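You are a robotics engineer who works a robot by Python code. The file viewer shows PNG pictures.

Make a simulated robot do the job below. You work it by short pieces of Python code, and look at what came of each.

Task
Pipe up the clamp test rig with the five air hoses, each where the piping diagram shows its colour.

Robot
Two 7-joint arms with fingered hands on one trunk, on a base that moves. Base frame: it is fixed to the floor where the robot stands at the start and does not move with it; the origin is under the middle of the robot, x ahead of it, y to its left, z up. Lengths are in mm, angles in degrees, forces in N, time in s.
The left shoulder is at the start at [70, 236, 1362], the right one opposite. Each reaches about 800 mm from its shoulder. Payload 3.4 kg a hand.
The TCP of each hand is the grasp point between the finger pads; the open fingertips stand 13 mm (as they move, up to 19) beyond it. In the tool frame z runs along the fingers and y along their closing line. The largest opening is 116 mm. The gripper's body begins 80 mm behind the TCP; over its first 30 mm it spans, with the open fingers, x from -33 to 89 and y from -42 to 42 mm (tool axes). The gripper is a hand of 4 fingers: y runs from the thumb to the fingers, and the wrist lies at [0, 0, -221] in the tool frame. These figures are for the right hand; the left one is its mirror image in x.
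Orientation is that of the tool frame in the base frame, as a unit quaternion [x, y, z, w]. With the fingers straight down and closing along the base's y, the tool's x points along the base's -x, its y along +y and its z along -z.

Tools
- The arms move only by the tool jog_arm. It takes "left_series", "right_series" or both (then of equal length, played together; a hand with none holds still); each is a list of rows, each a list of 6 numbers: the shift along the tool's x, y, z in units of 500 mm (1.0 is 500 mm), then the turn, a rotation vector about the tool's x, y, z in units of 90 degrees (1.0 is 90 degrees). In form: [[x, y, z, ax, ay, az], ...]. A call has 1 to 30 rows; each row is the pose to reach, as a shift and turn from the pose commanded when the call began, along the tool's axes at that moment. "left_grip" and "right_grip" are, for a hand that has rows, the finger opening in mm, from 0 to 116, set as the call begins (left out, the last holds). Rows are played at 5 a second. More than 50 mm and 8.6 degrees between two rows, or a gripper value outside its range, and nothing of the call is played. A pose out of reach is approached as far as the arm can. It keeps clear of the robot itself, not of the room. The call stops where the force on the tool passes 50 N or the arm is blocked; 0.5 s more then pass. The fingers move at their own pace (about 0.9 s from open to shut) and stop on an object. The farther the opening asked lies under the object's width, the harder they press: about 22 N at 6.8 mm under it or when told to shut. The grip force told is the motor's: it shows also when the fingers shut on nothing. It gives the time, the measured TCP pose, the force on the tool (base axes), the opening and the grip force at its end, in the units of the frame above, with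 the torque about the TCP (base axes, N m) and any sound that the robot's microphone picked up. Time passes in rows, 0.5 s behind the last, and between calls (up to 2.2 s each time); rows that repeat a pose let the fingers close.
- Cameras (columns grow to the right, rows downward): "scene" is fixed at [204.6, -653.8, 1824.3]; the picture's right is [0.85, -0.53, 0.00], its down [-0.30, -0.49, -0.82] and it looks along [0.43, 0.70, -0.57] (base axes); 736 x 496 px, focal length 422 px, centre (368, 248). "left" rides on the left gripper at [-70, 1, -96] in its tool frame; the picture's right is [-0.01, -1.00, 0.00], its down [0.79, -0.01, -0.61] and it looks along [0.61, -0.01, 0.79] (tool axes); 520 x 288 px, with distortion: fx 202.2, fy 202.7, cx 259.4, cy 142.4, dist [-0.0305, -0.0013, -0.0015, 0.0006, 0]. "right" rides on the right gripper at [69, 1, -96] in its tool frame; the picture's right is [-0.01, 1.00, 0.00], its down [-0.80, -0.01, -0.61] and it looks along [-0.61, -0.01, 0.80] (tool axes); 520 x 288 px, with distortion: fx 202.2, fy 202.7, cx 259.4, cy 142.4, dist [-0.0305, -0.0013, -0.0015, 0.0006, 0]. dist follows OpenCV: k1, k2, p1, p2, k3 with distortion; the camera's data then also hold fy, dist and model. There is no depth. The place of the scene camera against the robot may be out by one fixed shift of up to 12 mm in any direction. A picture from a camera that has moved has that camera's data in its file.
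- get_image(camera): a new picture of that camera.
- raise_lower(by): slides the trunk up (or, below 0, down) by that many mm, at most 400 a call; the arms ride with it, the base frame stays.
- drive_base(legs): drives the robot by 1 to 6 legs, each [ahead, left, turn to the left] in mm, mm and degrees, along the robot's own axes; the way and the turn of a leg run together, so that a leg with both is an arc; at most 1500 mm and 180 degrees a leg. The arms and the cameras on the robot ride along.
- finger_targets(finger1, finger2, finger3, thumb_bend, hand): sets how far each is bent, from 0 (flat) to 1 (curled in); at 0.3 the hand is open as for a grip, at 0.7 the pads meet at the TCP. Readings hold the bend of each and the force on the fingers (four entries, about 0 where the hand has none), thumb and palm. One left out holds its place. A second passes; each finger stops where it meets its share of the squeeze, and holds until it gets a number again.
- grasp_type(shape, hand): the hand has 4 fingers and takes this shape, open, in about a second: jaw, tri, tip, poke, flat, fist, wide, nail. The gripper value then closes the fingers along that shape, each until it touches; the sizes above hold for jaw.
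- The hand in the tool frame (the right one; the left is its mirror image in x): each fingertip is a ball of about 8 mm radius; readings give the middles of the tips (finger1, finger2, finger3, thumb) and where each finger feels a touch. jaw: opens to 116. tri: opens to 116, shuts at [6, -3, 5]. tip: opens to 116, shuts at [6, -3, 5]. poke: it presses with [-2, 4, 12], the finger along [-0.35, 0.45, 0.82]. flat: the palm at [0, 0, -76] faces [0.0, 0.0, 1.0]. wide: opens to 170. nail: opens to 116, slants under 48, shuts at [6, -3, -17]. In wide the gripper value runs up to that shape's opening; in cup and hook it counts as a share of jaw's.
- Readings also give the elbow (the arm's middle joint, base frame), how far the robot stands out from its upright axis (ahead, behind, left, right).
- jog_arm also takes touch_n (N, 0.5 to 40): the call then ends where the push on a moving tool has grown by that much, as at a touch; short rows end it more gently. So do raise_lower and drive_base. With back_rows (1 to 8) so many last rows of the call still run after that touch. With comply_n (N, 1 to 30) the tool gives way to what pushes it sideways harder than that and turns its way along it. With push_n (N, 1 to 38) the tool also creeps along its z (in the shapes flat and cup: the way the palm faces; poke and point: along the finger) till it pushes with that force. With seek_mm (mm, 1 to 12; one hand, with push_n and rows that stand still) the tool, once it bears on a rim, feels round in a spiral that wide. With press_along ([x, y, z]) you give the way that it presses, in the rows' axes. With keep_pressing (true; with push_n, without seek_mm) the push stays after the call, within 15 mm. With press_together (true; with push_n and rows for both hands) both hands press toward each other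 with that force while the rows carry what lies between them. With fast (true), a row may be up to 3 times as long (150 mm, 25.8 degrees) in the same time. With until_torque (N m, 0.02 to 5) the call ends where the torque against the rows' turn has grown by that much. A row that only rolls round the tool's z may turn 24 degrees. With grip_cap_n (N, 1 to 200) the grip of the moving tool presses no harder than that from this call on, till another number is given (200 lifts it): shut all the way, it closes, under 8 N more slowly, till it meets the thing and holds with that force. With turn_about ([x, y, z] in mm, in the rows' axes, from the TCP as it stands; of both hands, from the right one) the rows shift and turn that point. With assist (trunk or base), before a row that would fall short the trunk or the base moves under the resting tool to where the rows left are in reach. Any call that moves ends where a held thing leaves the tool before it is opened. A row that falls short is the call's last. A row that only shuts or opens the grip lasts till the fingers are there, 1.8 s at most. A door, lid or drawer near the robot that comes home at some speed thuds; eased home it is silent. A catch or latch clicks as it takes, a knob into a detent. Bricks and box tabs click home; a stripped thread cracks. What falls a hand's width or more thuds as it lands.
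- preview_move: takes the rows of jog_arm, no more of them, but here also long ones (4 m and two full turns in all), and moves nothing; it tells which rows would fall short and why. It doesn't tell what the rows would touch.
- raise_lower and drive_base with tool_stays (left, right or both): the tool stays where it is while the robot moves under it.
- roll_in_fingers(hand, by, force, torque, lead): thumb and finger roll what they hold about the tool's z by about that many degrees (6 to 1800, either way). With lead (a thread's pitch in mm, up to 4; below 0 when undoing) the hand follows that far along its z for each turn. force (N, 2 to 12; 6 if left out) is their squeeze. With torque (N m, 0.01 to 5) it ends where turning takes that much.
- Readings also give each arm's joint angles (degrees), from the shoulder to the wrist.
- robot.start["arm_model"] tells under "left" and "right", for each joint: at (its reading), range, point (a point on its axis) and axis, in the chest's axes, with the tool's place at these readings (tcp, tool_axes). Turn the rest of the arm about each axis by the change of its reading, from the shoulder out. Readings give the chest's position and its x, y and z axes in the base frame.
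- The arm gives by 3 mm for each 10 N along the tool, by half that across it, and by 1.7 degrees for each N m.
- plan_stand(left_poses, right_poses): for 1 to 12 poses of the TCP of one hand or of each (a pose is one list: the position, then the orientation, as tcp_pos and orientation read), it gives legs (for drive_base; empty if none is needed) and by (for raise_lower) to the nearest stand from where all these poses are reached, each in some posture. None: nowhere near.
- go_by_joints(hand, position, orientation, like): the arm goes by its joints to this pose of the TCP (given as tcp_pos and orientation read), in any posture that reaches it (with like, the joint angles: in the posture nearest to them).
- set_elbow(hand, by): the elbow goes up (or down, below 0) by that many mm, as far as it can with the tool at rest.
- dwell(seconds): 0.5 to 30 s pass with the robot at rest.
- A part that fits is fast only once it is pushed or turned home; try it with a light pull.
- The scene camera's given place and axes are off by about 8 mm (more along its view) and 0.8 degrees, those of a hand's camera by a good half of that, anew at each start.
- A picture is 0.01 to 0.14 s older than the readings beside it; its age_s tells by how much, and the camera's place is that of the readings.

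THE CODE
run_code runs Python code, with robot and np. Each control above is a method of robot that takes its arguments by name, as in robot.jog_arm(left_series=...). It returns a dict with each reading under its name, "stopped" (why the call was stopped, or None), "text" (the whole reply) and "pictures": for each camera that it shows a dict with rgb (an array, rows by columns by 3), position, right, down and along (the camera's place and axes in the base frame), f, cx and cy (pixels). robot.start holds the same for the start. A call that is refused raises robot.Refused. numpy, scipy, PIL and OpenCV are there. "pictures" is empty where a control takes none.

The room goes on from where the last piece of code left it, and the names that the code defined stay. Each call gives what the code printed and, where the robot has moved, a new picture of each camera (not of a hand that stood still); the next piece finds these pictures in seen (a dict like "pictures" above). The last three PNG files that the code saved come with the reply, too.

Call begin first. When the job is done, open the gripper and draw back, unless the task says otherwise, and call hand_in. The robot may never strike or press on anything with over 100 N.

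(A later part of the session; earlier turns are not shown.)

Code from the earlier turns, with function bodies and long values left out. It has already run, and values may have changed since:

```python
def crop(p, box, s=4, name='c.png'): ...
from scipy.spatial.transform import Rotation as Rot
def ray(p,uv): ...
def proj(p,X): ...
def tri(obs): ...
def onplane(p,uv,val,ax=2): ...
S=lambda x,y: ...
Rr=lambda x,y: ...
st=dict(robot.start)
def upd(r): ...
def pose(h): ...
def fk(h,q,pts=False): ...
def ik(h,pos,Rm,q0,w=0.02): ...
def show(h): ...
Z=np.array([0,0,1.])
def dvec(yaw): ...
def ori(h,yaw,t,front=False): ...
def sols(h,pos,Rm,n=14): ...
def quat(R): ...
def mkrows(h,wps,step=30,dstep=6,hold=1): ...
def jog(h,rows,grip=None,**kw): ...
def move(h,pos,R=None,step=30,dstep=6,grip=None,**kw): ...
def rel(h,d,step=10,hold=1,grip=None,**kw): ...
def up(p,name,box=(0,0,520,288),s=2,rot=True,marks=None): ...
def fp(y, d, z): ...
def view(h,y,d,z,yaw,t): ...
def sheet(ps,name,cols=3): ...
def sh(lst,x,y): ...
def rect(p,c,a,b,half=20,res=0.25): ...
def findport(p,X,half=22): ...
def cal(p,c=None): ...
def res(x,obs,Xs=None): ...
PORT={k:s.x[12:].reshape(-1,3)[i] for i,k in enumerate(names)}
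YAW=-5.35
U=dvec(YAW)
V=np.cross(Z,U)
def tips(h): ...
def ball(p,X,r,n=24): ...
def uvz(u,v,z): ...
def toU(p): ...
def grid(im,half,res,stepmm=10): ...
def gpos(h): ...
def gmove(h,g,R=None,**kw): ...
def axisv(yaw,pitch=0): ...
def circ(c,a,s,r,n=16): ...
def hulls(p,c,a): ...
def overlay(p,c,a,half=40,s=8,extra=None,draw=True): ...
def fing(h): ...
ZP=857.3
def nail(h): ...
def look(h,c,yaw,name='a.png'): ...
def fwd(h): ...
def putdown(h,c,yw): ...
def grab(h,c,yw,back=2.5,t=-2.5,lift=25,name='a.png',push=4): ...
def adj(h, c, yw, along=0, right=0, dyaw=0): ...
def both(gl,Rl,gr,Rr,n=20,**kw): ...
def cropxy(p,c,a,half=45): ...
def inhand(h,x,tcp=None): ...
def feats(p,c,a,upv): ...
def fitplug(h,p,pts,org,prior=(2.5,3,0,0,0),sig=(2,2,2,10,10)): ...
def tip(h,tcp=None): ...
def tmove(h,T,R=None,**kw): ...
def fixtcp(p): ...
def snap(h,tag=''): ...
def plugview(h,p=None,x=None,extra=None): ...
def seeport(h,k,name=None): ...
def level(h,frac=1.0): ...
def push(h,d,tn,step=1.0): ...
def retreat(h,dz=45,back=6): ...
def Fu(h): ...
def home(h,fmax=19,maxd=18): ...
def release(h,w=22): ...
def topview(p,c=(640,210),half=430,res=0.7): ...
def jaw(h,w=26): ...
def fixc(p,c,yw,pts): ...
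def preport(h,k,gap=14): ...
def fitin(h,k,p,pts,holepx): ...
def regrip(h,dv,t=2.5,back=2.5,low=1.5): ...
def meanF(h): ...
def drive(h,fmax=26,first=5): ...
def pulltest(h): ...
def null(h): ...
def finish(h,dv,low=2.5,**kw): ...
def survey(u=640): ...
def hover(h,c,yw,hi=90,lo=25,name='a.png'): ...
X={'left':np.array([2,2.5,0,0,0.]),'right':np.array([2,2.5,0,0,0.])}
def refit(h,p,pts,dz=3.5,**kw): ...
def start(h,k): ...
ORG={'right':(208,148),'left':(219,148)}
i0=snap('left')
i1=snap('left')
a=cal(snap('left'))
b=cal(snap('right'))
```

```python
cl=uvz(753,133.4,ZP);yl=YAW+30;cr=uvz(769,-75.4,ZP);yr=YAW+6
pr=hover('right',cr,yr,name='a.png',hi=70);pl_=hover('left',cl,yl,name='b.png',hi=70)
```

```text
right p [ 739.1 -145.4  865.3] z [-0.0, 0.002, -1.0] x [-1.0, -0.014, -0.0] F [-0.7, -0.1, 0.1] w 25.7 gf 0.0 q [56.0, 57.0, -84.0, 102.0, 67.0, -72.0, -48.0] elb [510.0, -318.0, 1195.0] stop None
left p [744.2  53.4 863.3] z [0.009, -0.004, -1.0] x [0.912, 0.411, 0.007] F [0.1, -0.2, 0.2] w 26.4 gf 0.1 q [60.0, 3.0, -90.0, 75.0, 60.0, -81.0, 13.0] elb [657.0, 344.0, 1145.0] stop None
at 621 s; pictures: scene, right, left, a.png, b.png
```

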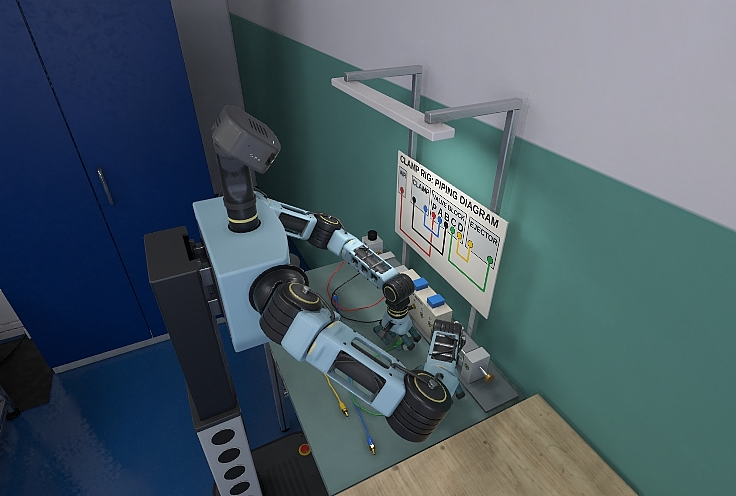

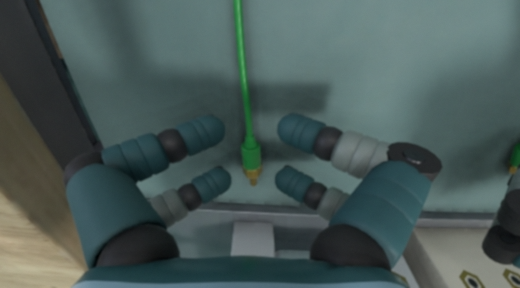

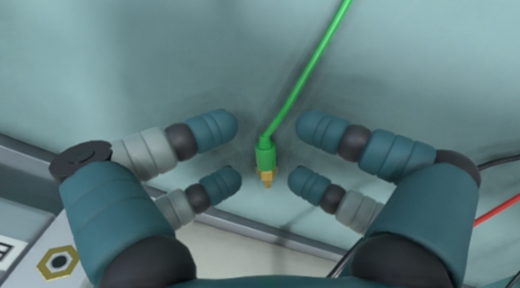

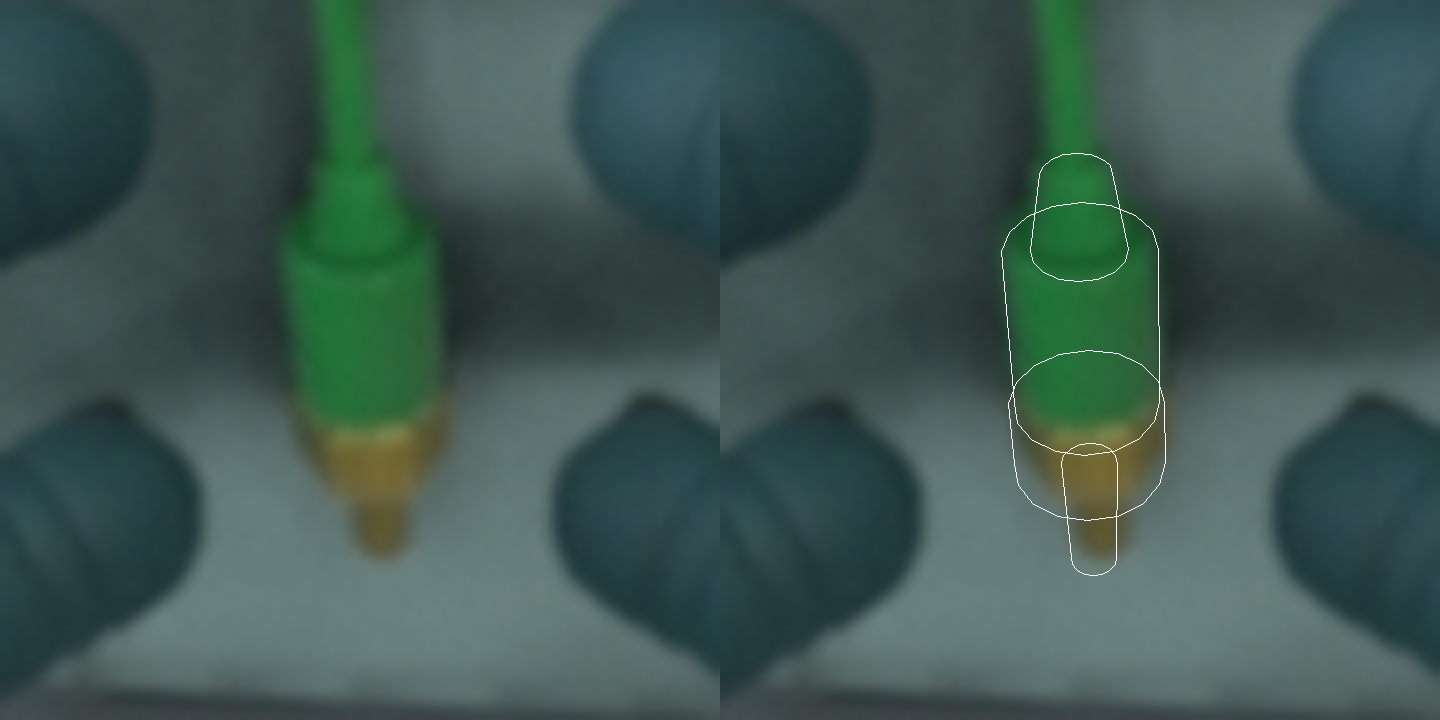

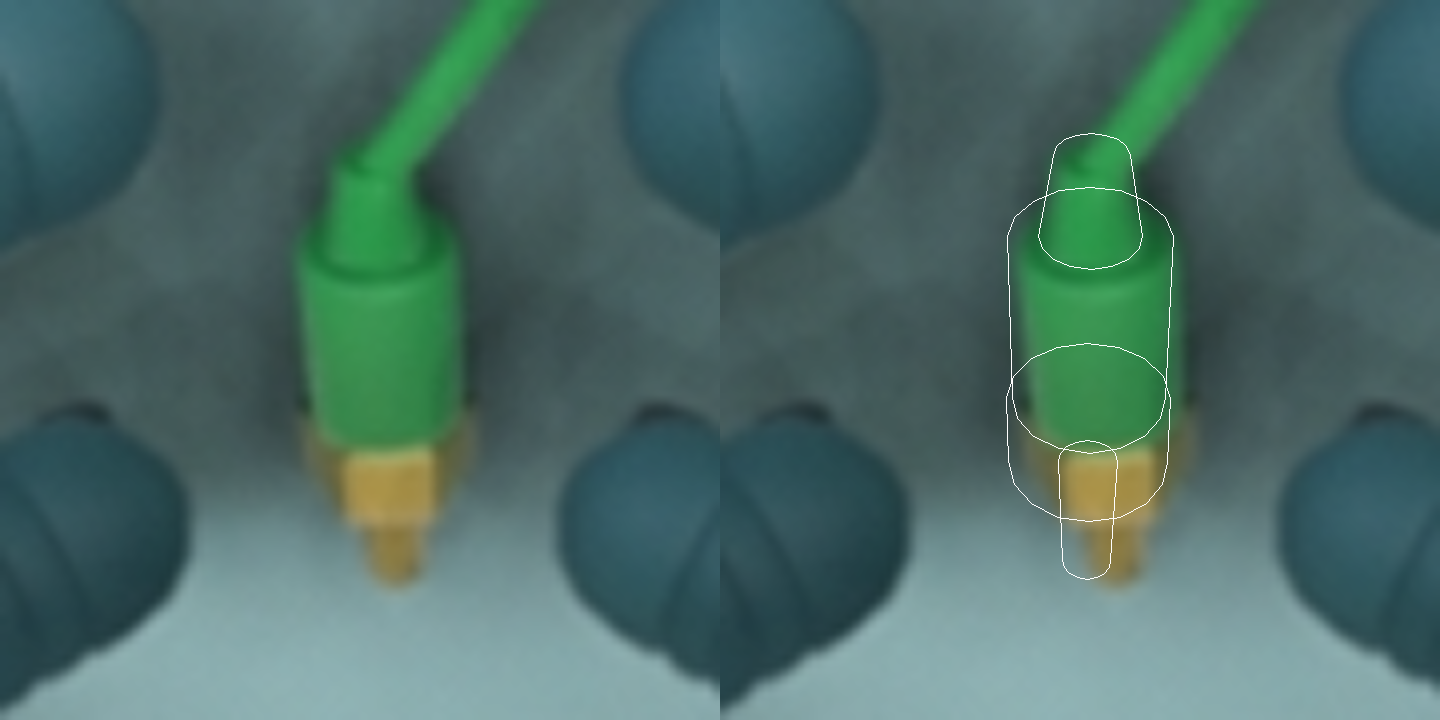

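```python
cr,yr=fixc(pr,cr,yr,[(358,274),(370,430),(375,500),(381,552)])
cl,yl=fixc(pl_,cl,yl,[(381,290),(388,454),(391,524),(396,580)])
ROLL={'left':10,'right':0}
def oriR(h,t=0): return Rot.from_rotvec(U*np.radians(ROLL[h])).as_matrix()@ori(h,YAW,t)
jog('left',[[0]*6]*3,grip=38)
grab('left',cl,yl-5,name='c.png',lift=12,back=2)
if min(st['left_finger forces'][1:3])>2:
    gmove('left',uvz(765,145,925),oriR('left',-2),step=12,dstep=5)
    gmove('left',uvz(785,158,920),step=10,touch_n=4)
fing('left');print(st.get('left_touch'))
X['left']=np.array([2,2.5,0,0,0.])
pl_,i2=plugview('left');sheet(i2,'a.png',2)
```

```text
plug [766.3 -75.3 857.3] yaw 7.1 res [ 0.1 -0.  -0.   0.5 -0.1 -0.1  0.1 -0.3]
plug [752.8 134.7 857.3] yaw 32.9 res [-0.   0.3  0.1  0.4  0.1 -0.1 -0.1 -0.7]
STOPPED: stopped in row 6 (left hand): the force on the tool changed by as much as was asked; the commanded pose now lies on the row's line, as far along as the tool got
touch [750.6 133.9 859.5] want [751.1 133.8 857.3]
left w 0.0 gf 21.7 ff [0.0, 18.4, 17.5, 0.0, 0.0, 0.0] tips [[-18.7, 6.9, -18.2], [19.0, 11.6, -18.9], [19.5, -11.3, -19.4], [-19.2, -3.7, -16.9]] F [0.6, -0.9, 4.3]
left w 0.0 gf 22.1 ff [0.0, 16.1, 16.3, 0.1, 0.1, 0.0] tips [[-18.7, 6.9, -18.2], [19.0, 11.6, -18.9], [19.5, -11.3, -19.4], [-19.2, -3.7, -16.9]] F [1.2, 0.4, -0.3]
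[None, [18.0, 6.0, -16.9], [19.5, -6.1, -18.2], None]
left w 0.0 gf 21.5 ff [0.0, 15.6, 15.2, 0.0, 0.0, 0.1] tips [[-18.7, 6.9, -18.2], [19.0, 11.6, -18.9], [19.1, -9.4, -19.0], [-19.2, -3.7, -16.9]] F [0.5, 1.2, 0.2]
[None, [18.1, 6.2, -17.2], [18.4, -6.0, -17.5], None]
at 634 s; pictures: scene, left, c.png, a.png
```

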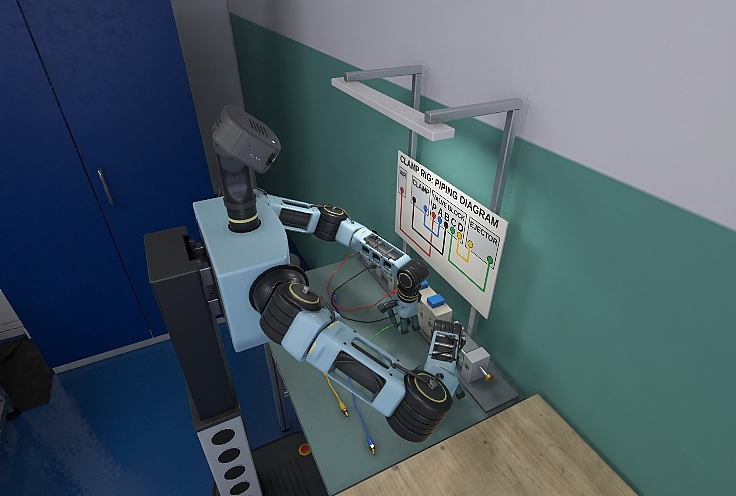

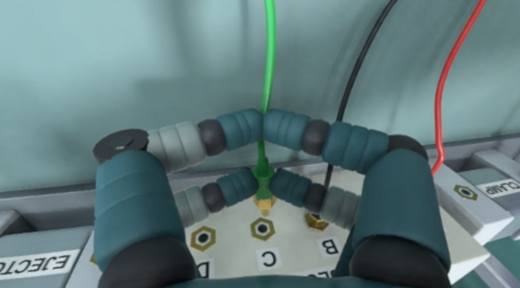

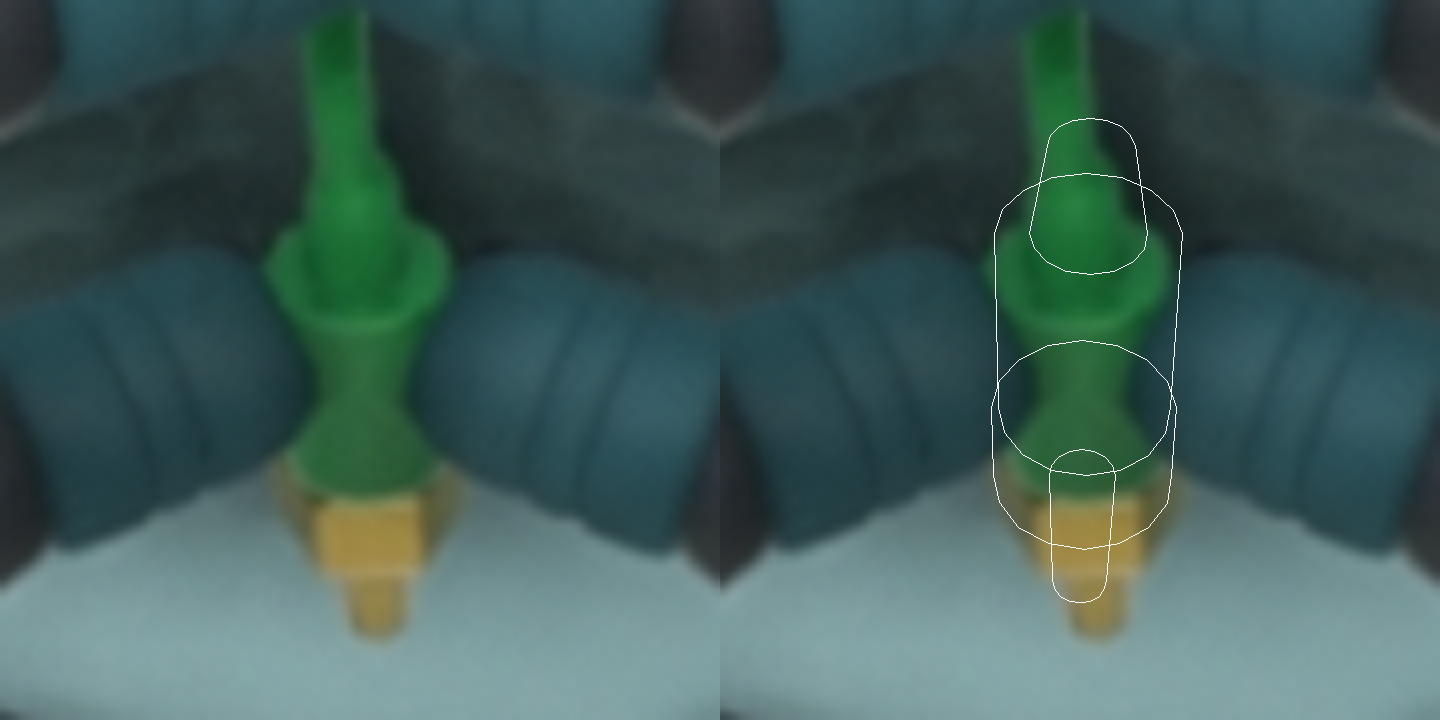

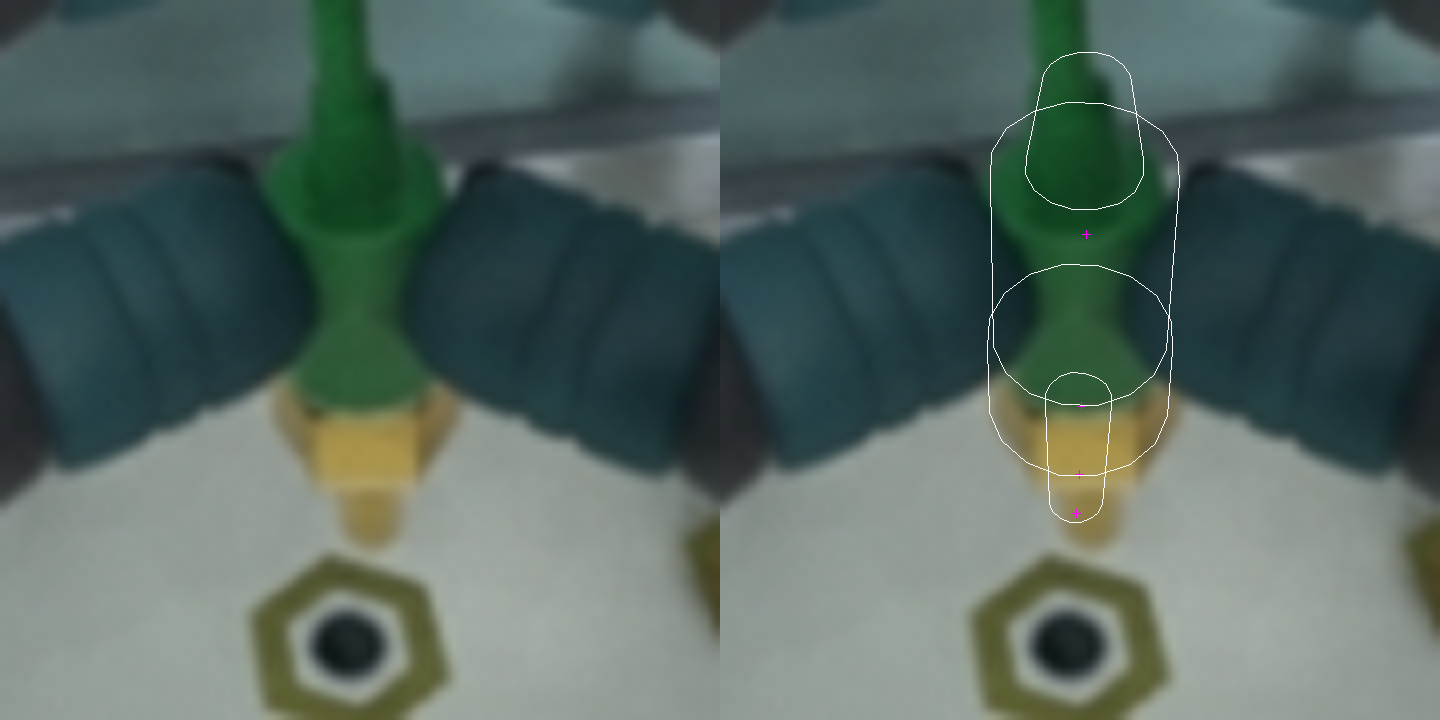

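```python
refit('left',pl_,[(355,240),(363,414),(367,491),(371,542)],dz=2.5)
def preport2(h,k,gap=13):
    c,a,u=inhand(h,X[h]);R=Rot.from_rotvec(np.cross(a,U)*0.9).as_matrix()@pose(h)[1]
    tmove(h,PORT[k]-U*gap,R,step=4,dstep=2,touch_n=3);fing(h)
preport2('left','C')
e,i1,pl_=seeport('left','C','b.png')
```

```text
left s,dz,dy,pitch(down+),yaw [ 3.2  2.7 -0.4 -3.5  2.9] res [-0.  -0.4  0.1  0.6  0.   0.1 -0.  -0.3] sd [1.4 1.2 0.2 0.8 0.5]
left w 0.0 gf 13.1 ff [0.1, 7.7, 7.3, 0.0, 0.0, 0.0] tips [[-19.0, 7.1, -15.5], [18.8, 11.4, -17.4], [19.3, -11.3, -18.3], [-19.0, -5.6, -17.3]] F [0.0, 0.7, -0.2]
left C score 0.94 seen-map [ 0.  -0.2 -0.5] port-tip [14.6 -0.8 -1.1] axis [0.2 0.3]
at 635 s; pictures: scene, left, b.png
```

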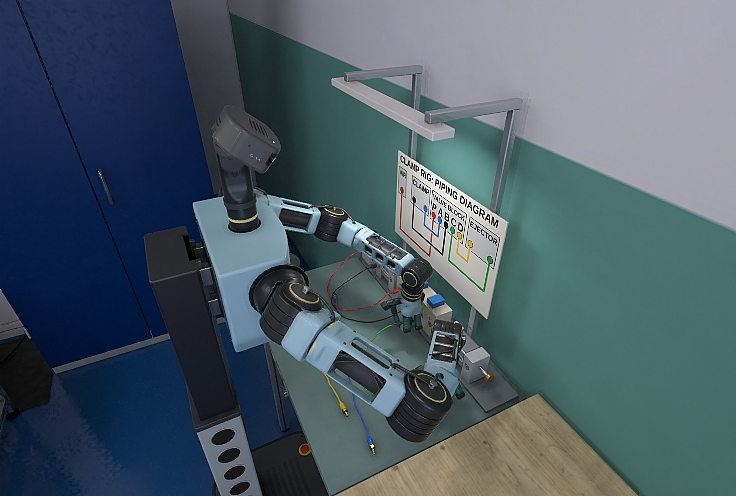

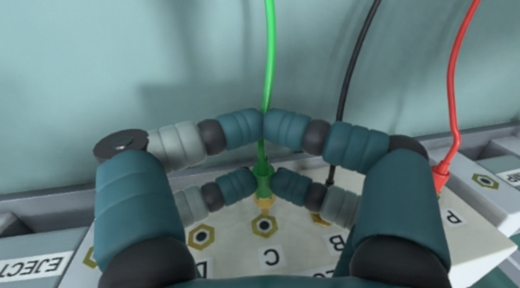

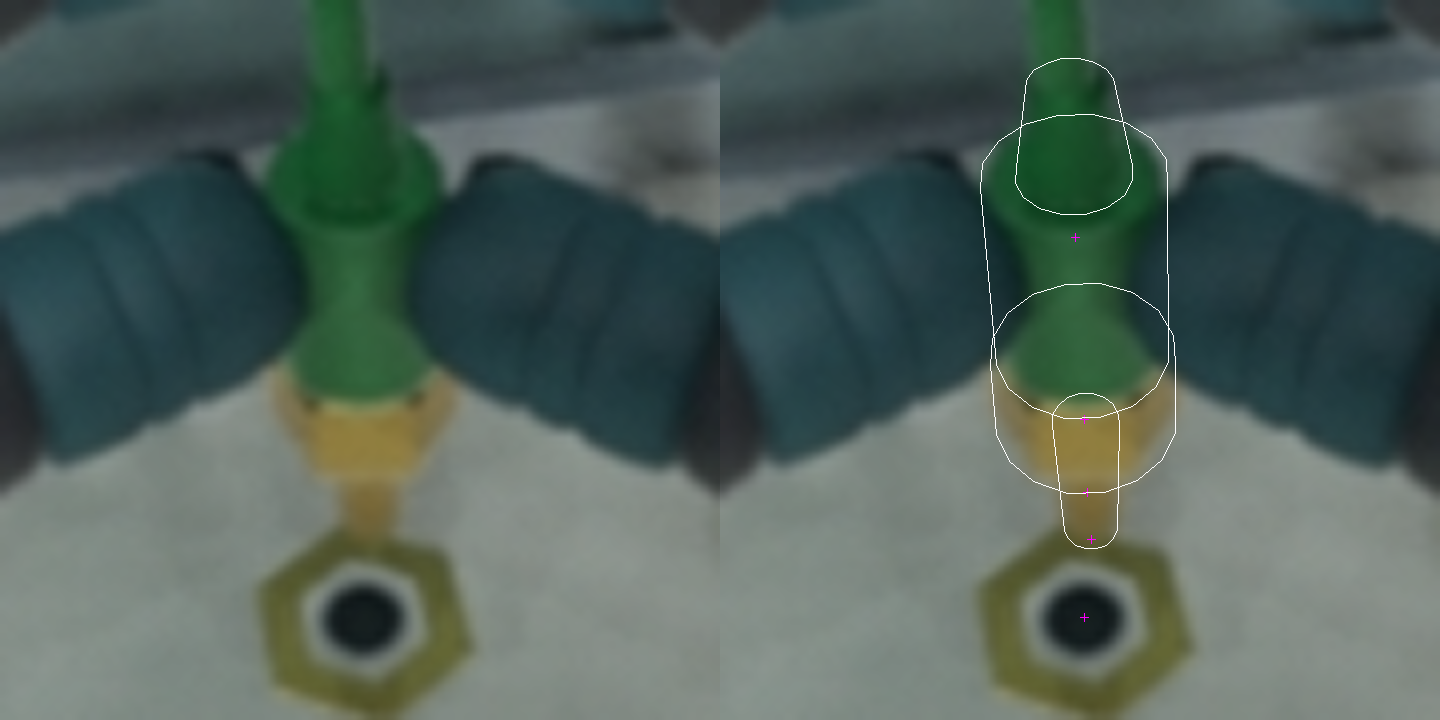

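```python
upd(robot.dwell(seconds=2));fing('left')
e,i1,pl_=seeport('left','C','b.png')
```

```text
left w 0.0 gf 5.1 ff [0.1, 3.3, 3.0, 0.0, 0.1, 0.0] tips [[-19.6, 7.5, -15.8], [18.8, 11.4, -17.4], [19.0, -11.1, -18.3], [-19.2, -4.5, -15.2]] F [-0.1, -1.3, -0.2]
left C score 0.97 seen-map [-0.  -0.5 -0.5] port-tip [14.5 -1.  -1. ] axis [0.3 0.3]
at 638 s; pictures: scene, b.png
```

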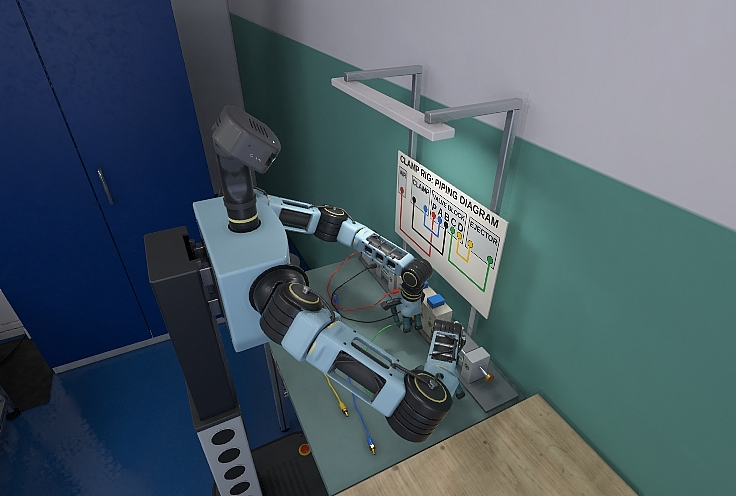

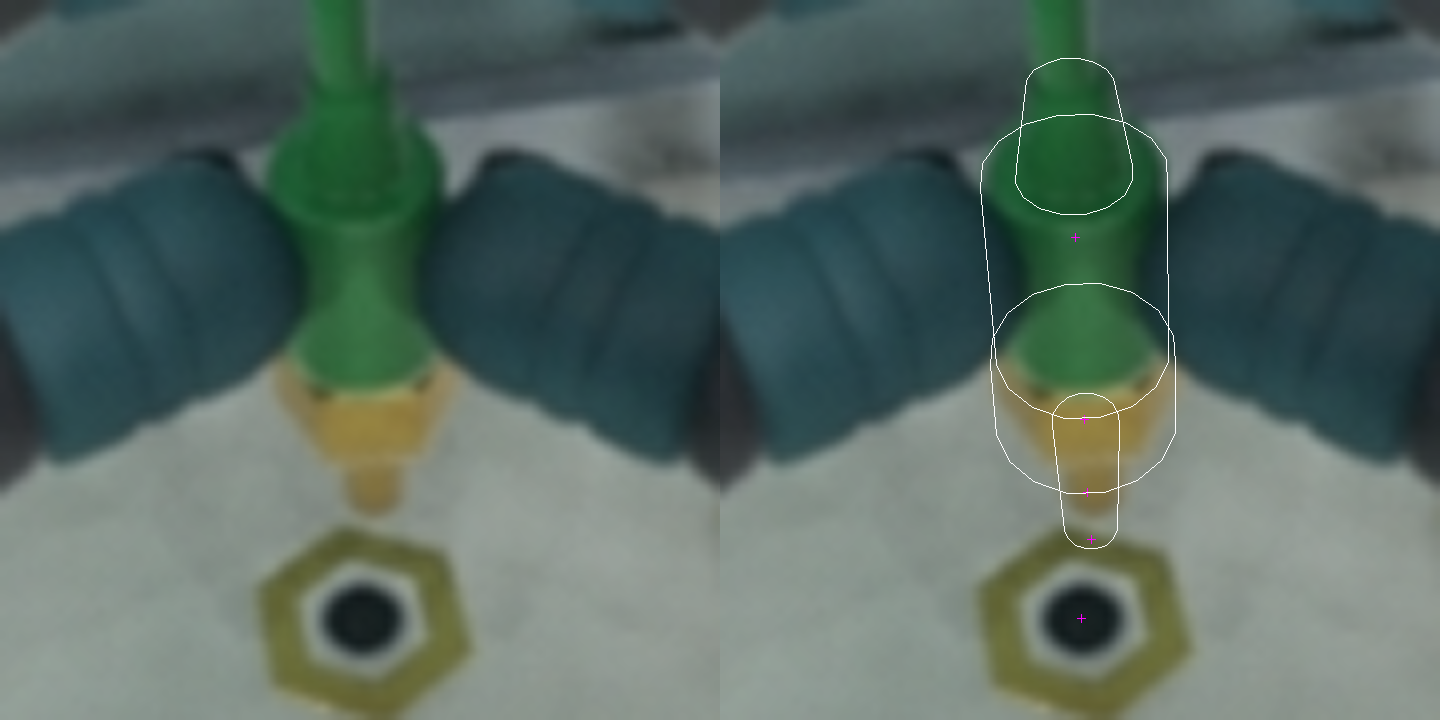

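```python
refit('left',pl_,[(355,226),(365,394),(370,463),(374,510)],dz=4.5)
level('left',1.0)
start('left','C')
```

```text
left s,dz,dy,pitch(down+),yaw [ 3.3  4.5 -0.3 -1.   3.4] res [-0.  -0.3  0.1  0.3 -0.   0.3  0.  -0.3] sd [1.4 1.2 0.2 0.8 0.5]
left C score 0.98 seen-map [ 0.   0.  -0.5] port-tip [15.5 -1.2  2.6] axis [-0.1  0. ]
left C score 0.88 seen-map [-0.  -0.3  1. ] port-tip [ 4.4 -0.2  1. ] axis [-0.2  0. ]
left C score 0.86 seen-map [ 0.  -0.5 -0. ] port-tip [ 4.7  0.4 -0.5] axis [-0.2 -0.1]
G at face contact 810.3350288657555
STOPPED: stopped in row 13 (left hand): the force on the tool changed by as much as was asked; the commanded pose now lies on the row's line, as far along as the tool got
F(uvz) [-2.2 -0.4  0.2] G [817.4 156.  917.2] ff [0.1, 2.4, 2.3, 0.0, 0.1, 0.0] gf 5.7
depth 7.05537307870145
F(uvz) [-3.6 -0.7 -0.1] G [817.9 156.2 917.3] ff [0.0, 2.6, 2.1, 0.0, 0.1, 0.1] gf 5.4
depth 7.543870985366311
F(uvz) [-3.4  0.6 -0.1] G [820.1 157.5 918.5] ff [0.0, 2.3, 1.9, 0.0, 0.1, 0.1] gf 5.1
depth 9.73128808505794
at 648 s; pictures: scene, left, a.png
```

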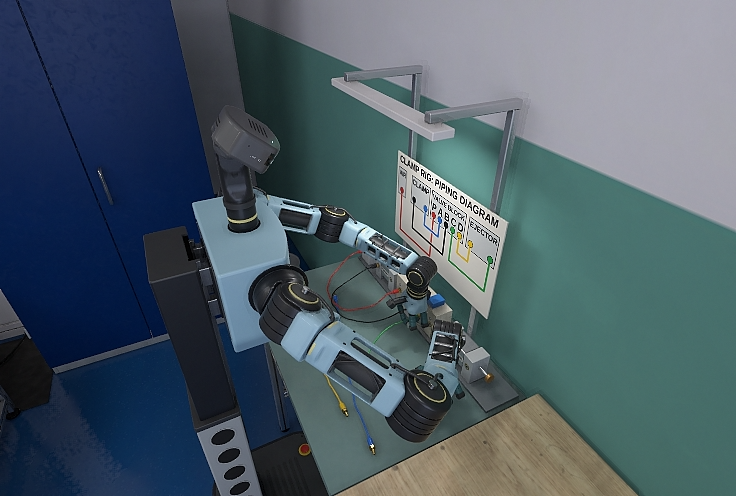

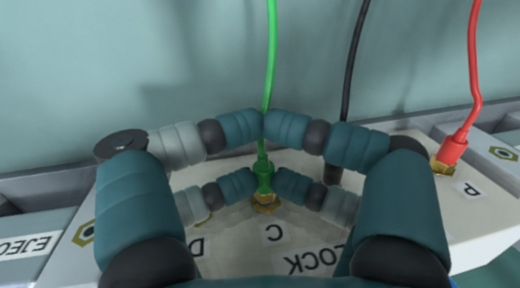

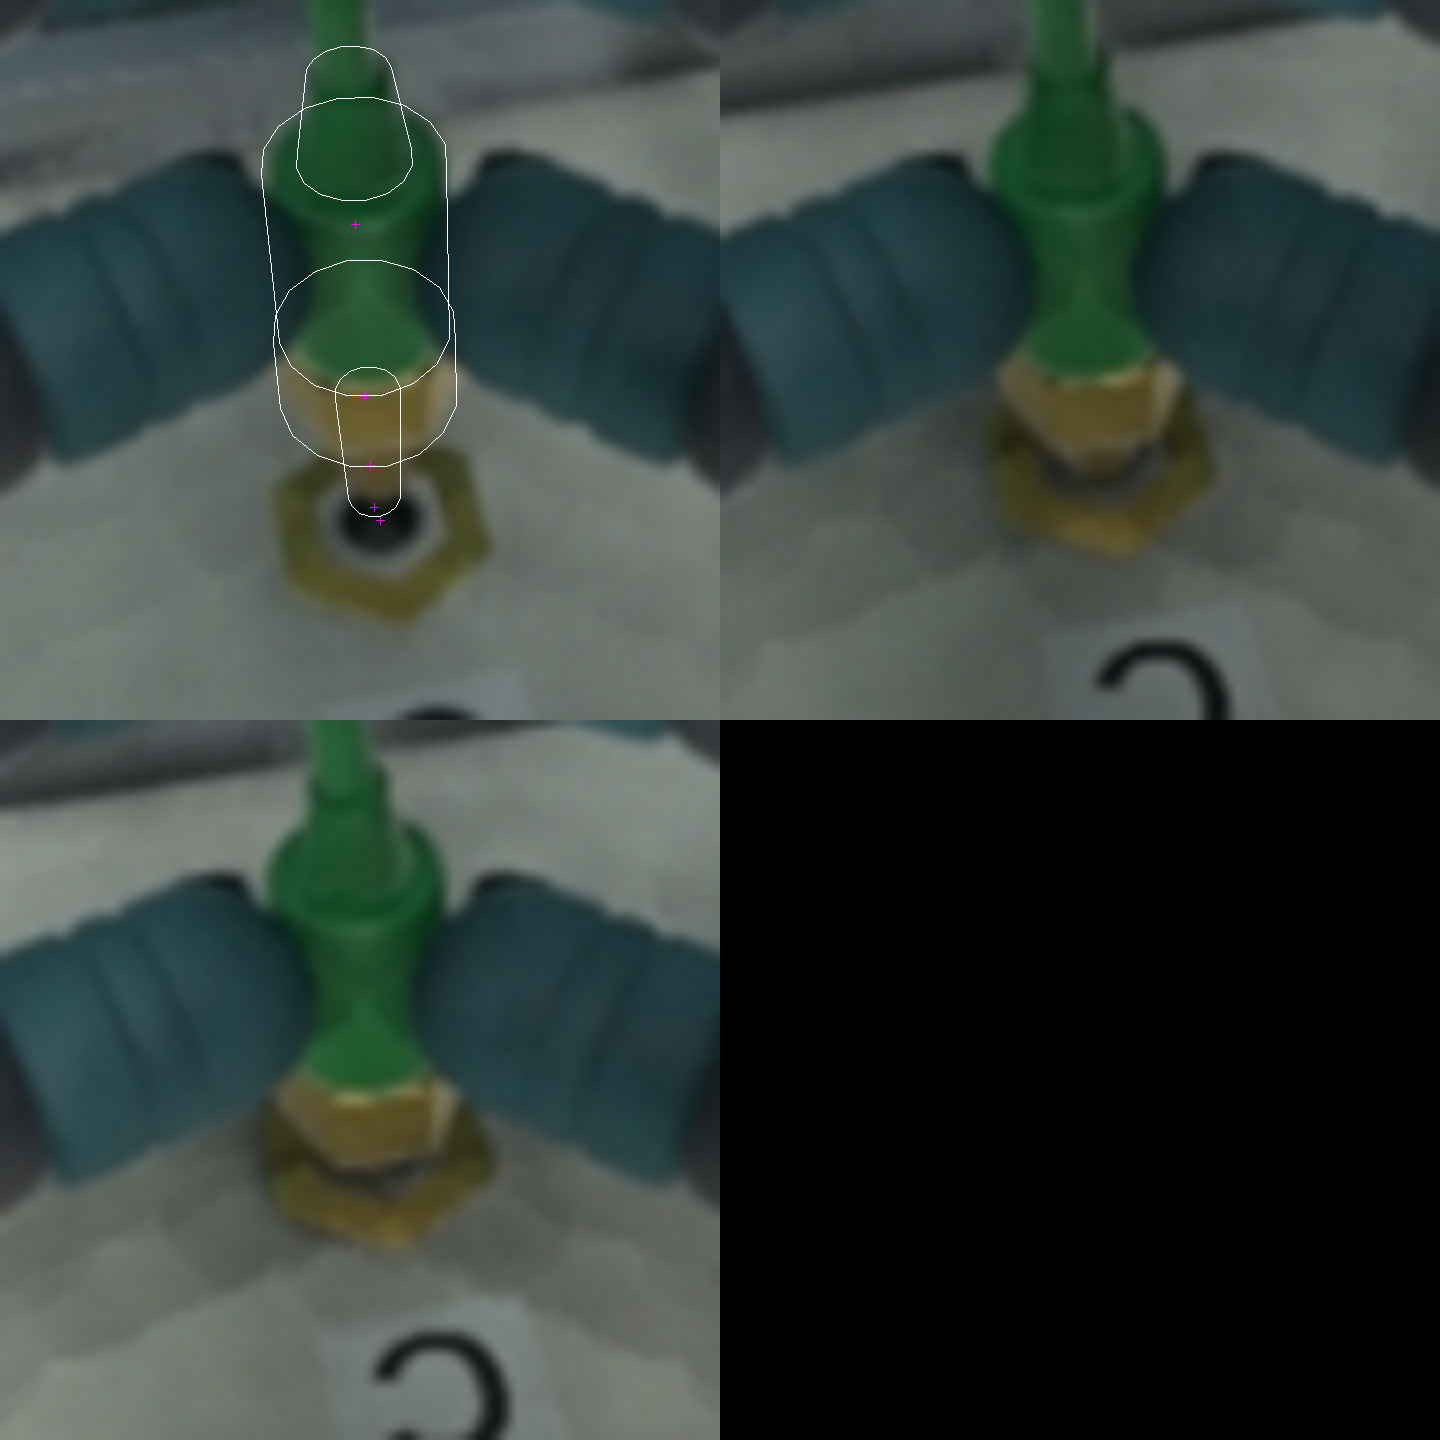

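```python
jog('left',[[0]*6]*3,grip=18);fing('left');print(toU(gpos('left')))
i0=plugview('left')[1][0]
zt=pose('left')[1][:,2]
r=rel('left',-zt*30-U*4,step=5,touch_n=3)
if not r['stopped']:
    rel('left',Z*45-U*25,step=15)
    jaw('left',24);ORG['left']=(219,118)
    gmove('left',uvz(815,158,945),ori('left',YAW,2.5),step=12)
    gmove('left',uvz(818,158,922),ori('left',YAW,2.5),step=5,touch_n=3)
p,ims=plugview('left');sheet([i0,ims[0]],'a.png',2);print(toU(gpos('left')))
```

```text
left w 18.0 gf 0.0 ff [0.0, 0.0, 0.0, 0.1, 0.0, 0.0] tips [[-19.0, 17.1, -17.0], [19.2, 16.6, -17.9], [19.5, -17.2, -16.7], [-18.6, -17.5, -17.0]] F [-0.5, 0.2, 0.3]
[822.1 157.  918.7]
[818.5 159.3 922.7]
at 658 s; pictures: scene, left, a.png
```

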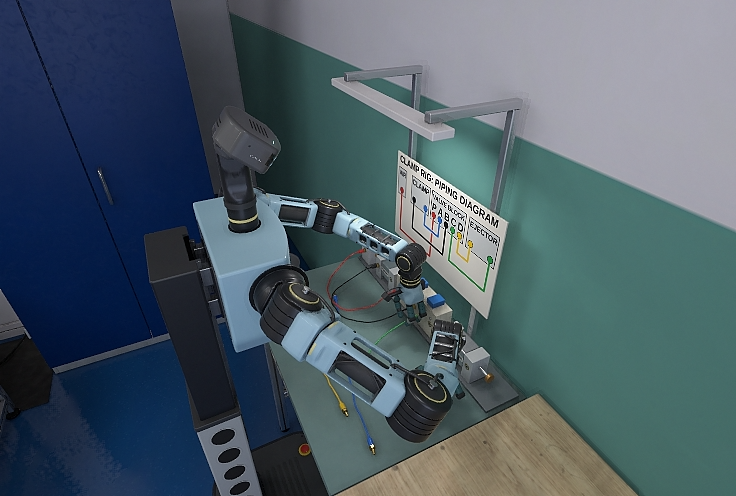

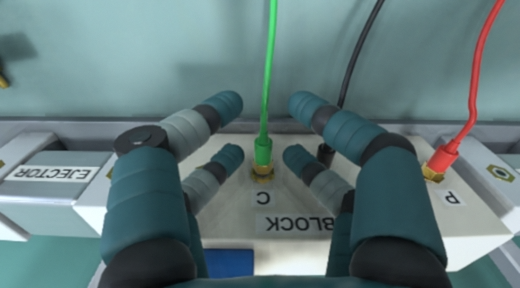

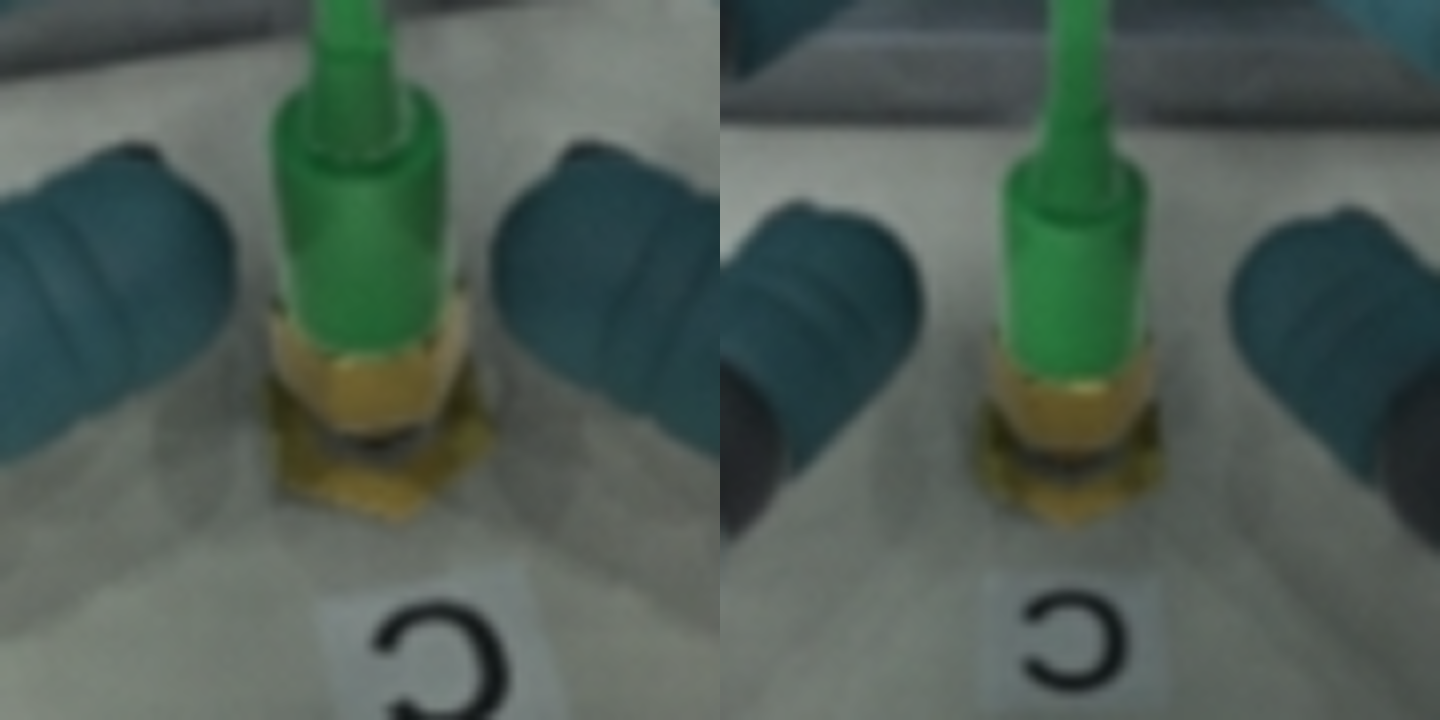

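```python
ROLL={'left':0,'right':0}
def regrip(h,dv,t=2.5,back=2.0,low=1.5):
    g=gpos(h)+uvz(dv[0]-back,dv[1],dv[2]-low)
    gmove(h,g,oriR(h,t),step=3,dstep=1.5,touch_n=3);print('G',toU(gpos(h)),'want',toU(g))
    return plugview(h)[1][0]
ok=finish('left',np.array([3,-0.3,-10]),low=2.5)
```

```text
G [817.5 158.5 909.7] want [819.5 159.  910.2]
left w 0.1 gf 22.0 ff [0.0, 19.8, 19.2, 0.1, 0.0, 0.1] tips [[-19.3, 9.4, 6.2], [19.3, 10.9, 3.8], [18.2, -12.4, 3.8], [-19.5, -6.6, 6.2]] F [0.7, 0.5, 0.8]
[None, [19.6, 5.6, 4.0], [19.1, -7.7, 3.8], None]
meanF [ 0.7 -0.4  0. ] T [0.0, 0.01, -0.02] G [817.6 158.3 909.5]
F(uvz) [-7.8 -0.9 -0.5] G [820.5 158.5 909.3] ff [0.0, 20.0, 19.8, 0.1, 0.1, 0.1] gf 22.0
F(uvz) [-10.7   0.2  -0.8] G [821.4 158.5 908.4] ff [0.0, 20.1, 19.9, 0.0, 0.1, 0.0] gf 21.8
F(uvz) [-13.3   0.9   0.8] G [820.7 158.2 909.9] ff [0.0, 19.8, 20.6, 0.0, 0.1, 0.1] gf 22.2
  >> heard: snap
F(uvz) [-9.3  0.2  0. ] G [826.  156.8 909.4] ff [0.0, 20.2, 20.2, 0.0, 0.1, 0.0] gf 22.5
F(uvz) [-11.9  -0.4   0.6] G [825.3 157.5 909. ] ff [0.1, 20.0, 20.4, 0.0, 0.0, 0.0] gf 21.7
F(uvz) [-16.7   0.4   0.9] G [825.6 157.6 908.9] ff [0.0, 20.0, 20.7, 0.1, 0.0, 0.0] gf 22.2
snap True
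F(uvz) [-7.9 -0.6  1. ] G [825.1 157.6 909. ] ff [0.0, 20.7, 20.1, 0.1, 0.0, 0.0] gf 22.1
F(uvz) [ 4.5 -2.   0. ] G [825.3 158.5 908.9] ff [0.0, 21.8, 19.3, 0.1, 0.1, 0.0] gf 22.6
F(uvz) [ 0.6 -1.1 -0.2] G [825.5 158.5 909.1] ff [0.0, 21.5, 19.9, 0.0, 0.1, 0.0] gf 21.9
at 673 s; pictures: scene, left, a.png
```

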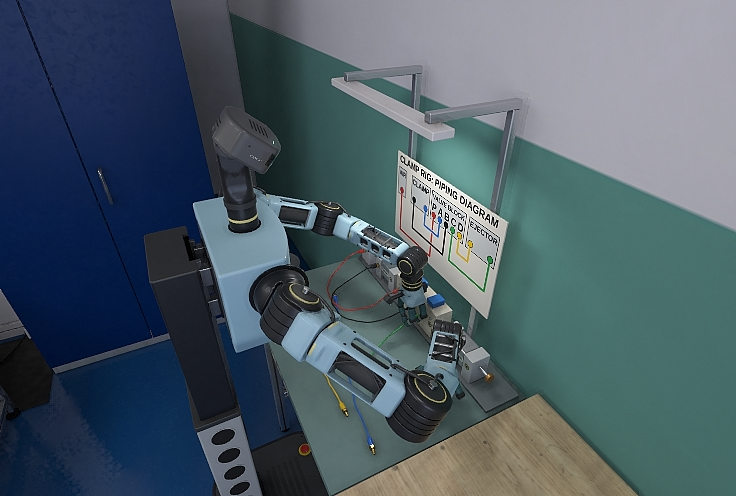

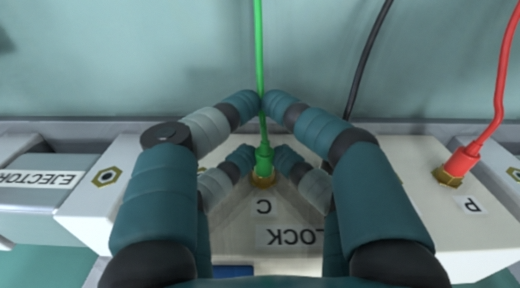

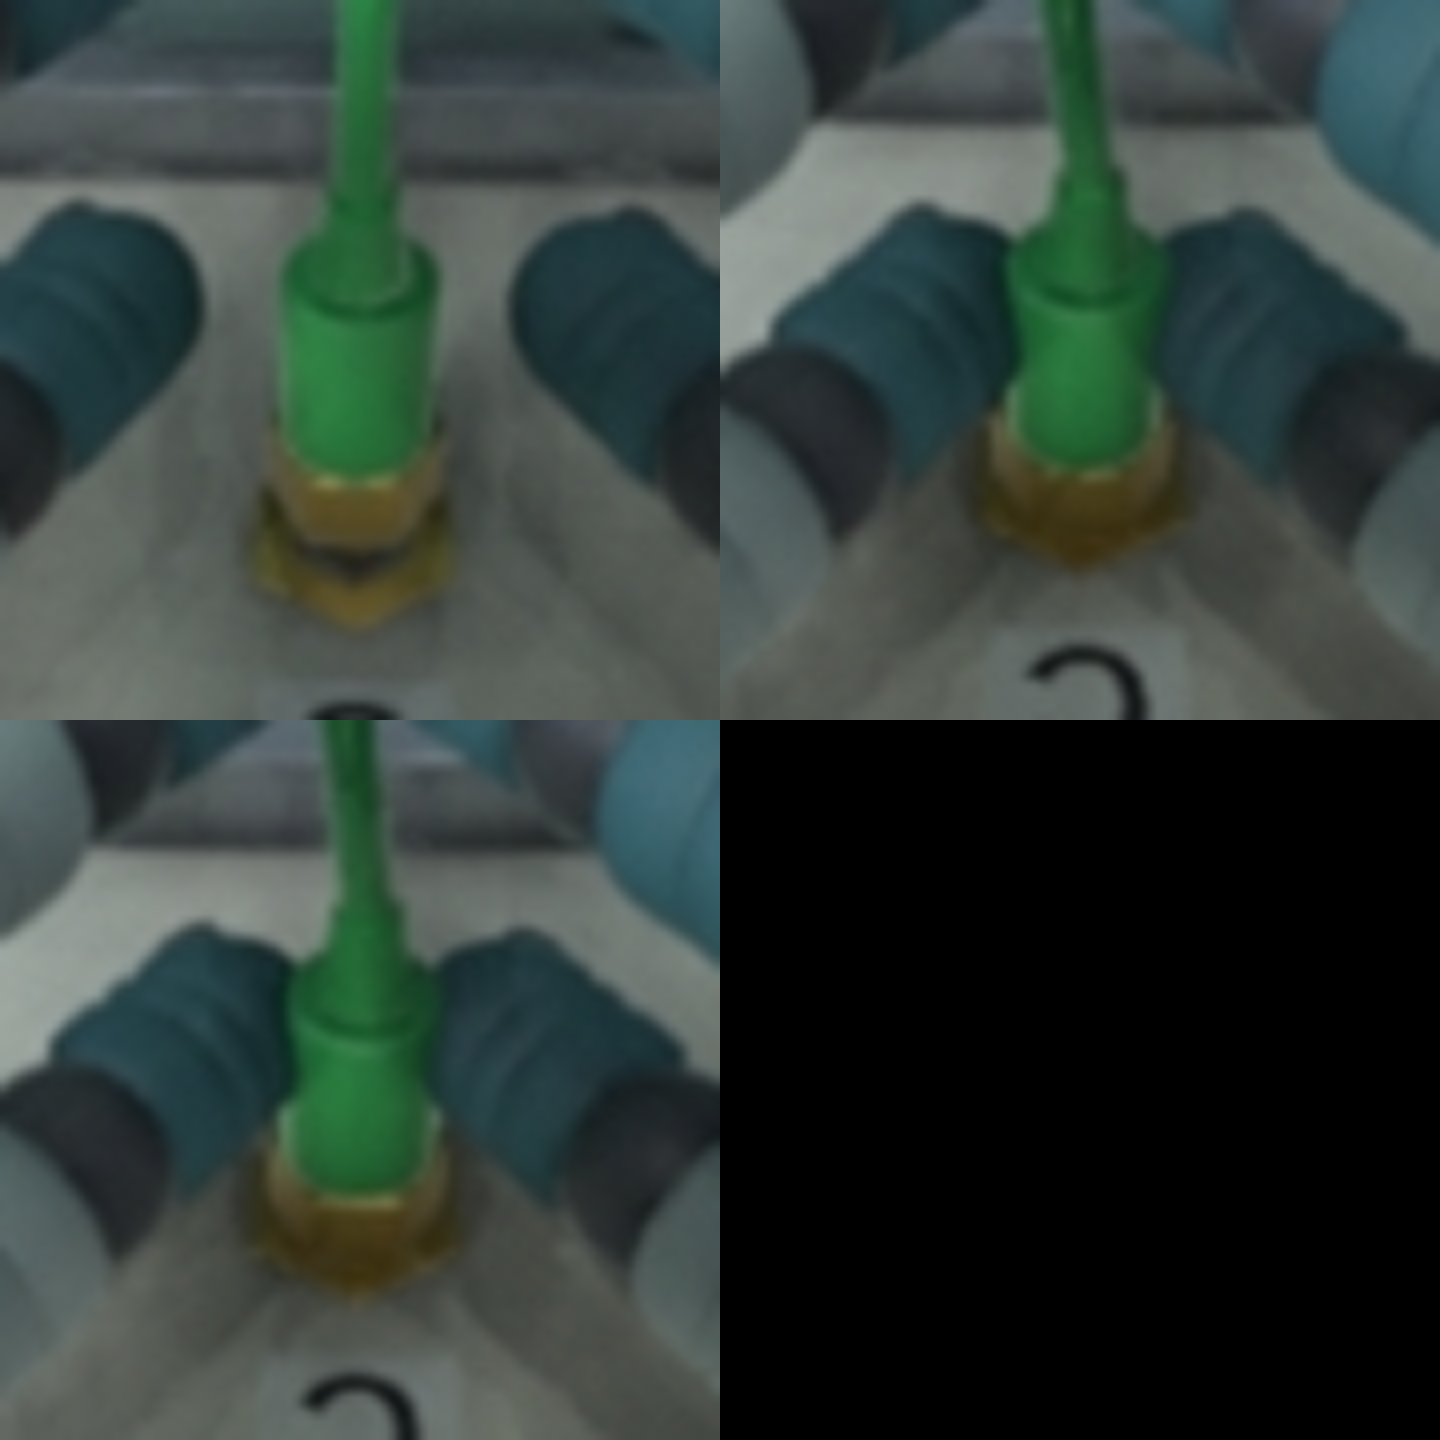

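```python
release('left');move('left',uvz(690,400,1030),ori('left',YAW,0))
pr=look('right',cr,yr)
```

```text
at 681 s; pictures: scene, left, a.png
```

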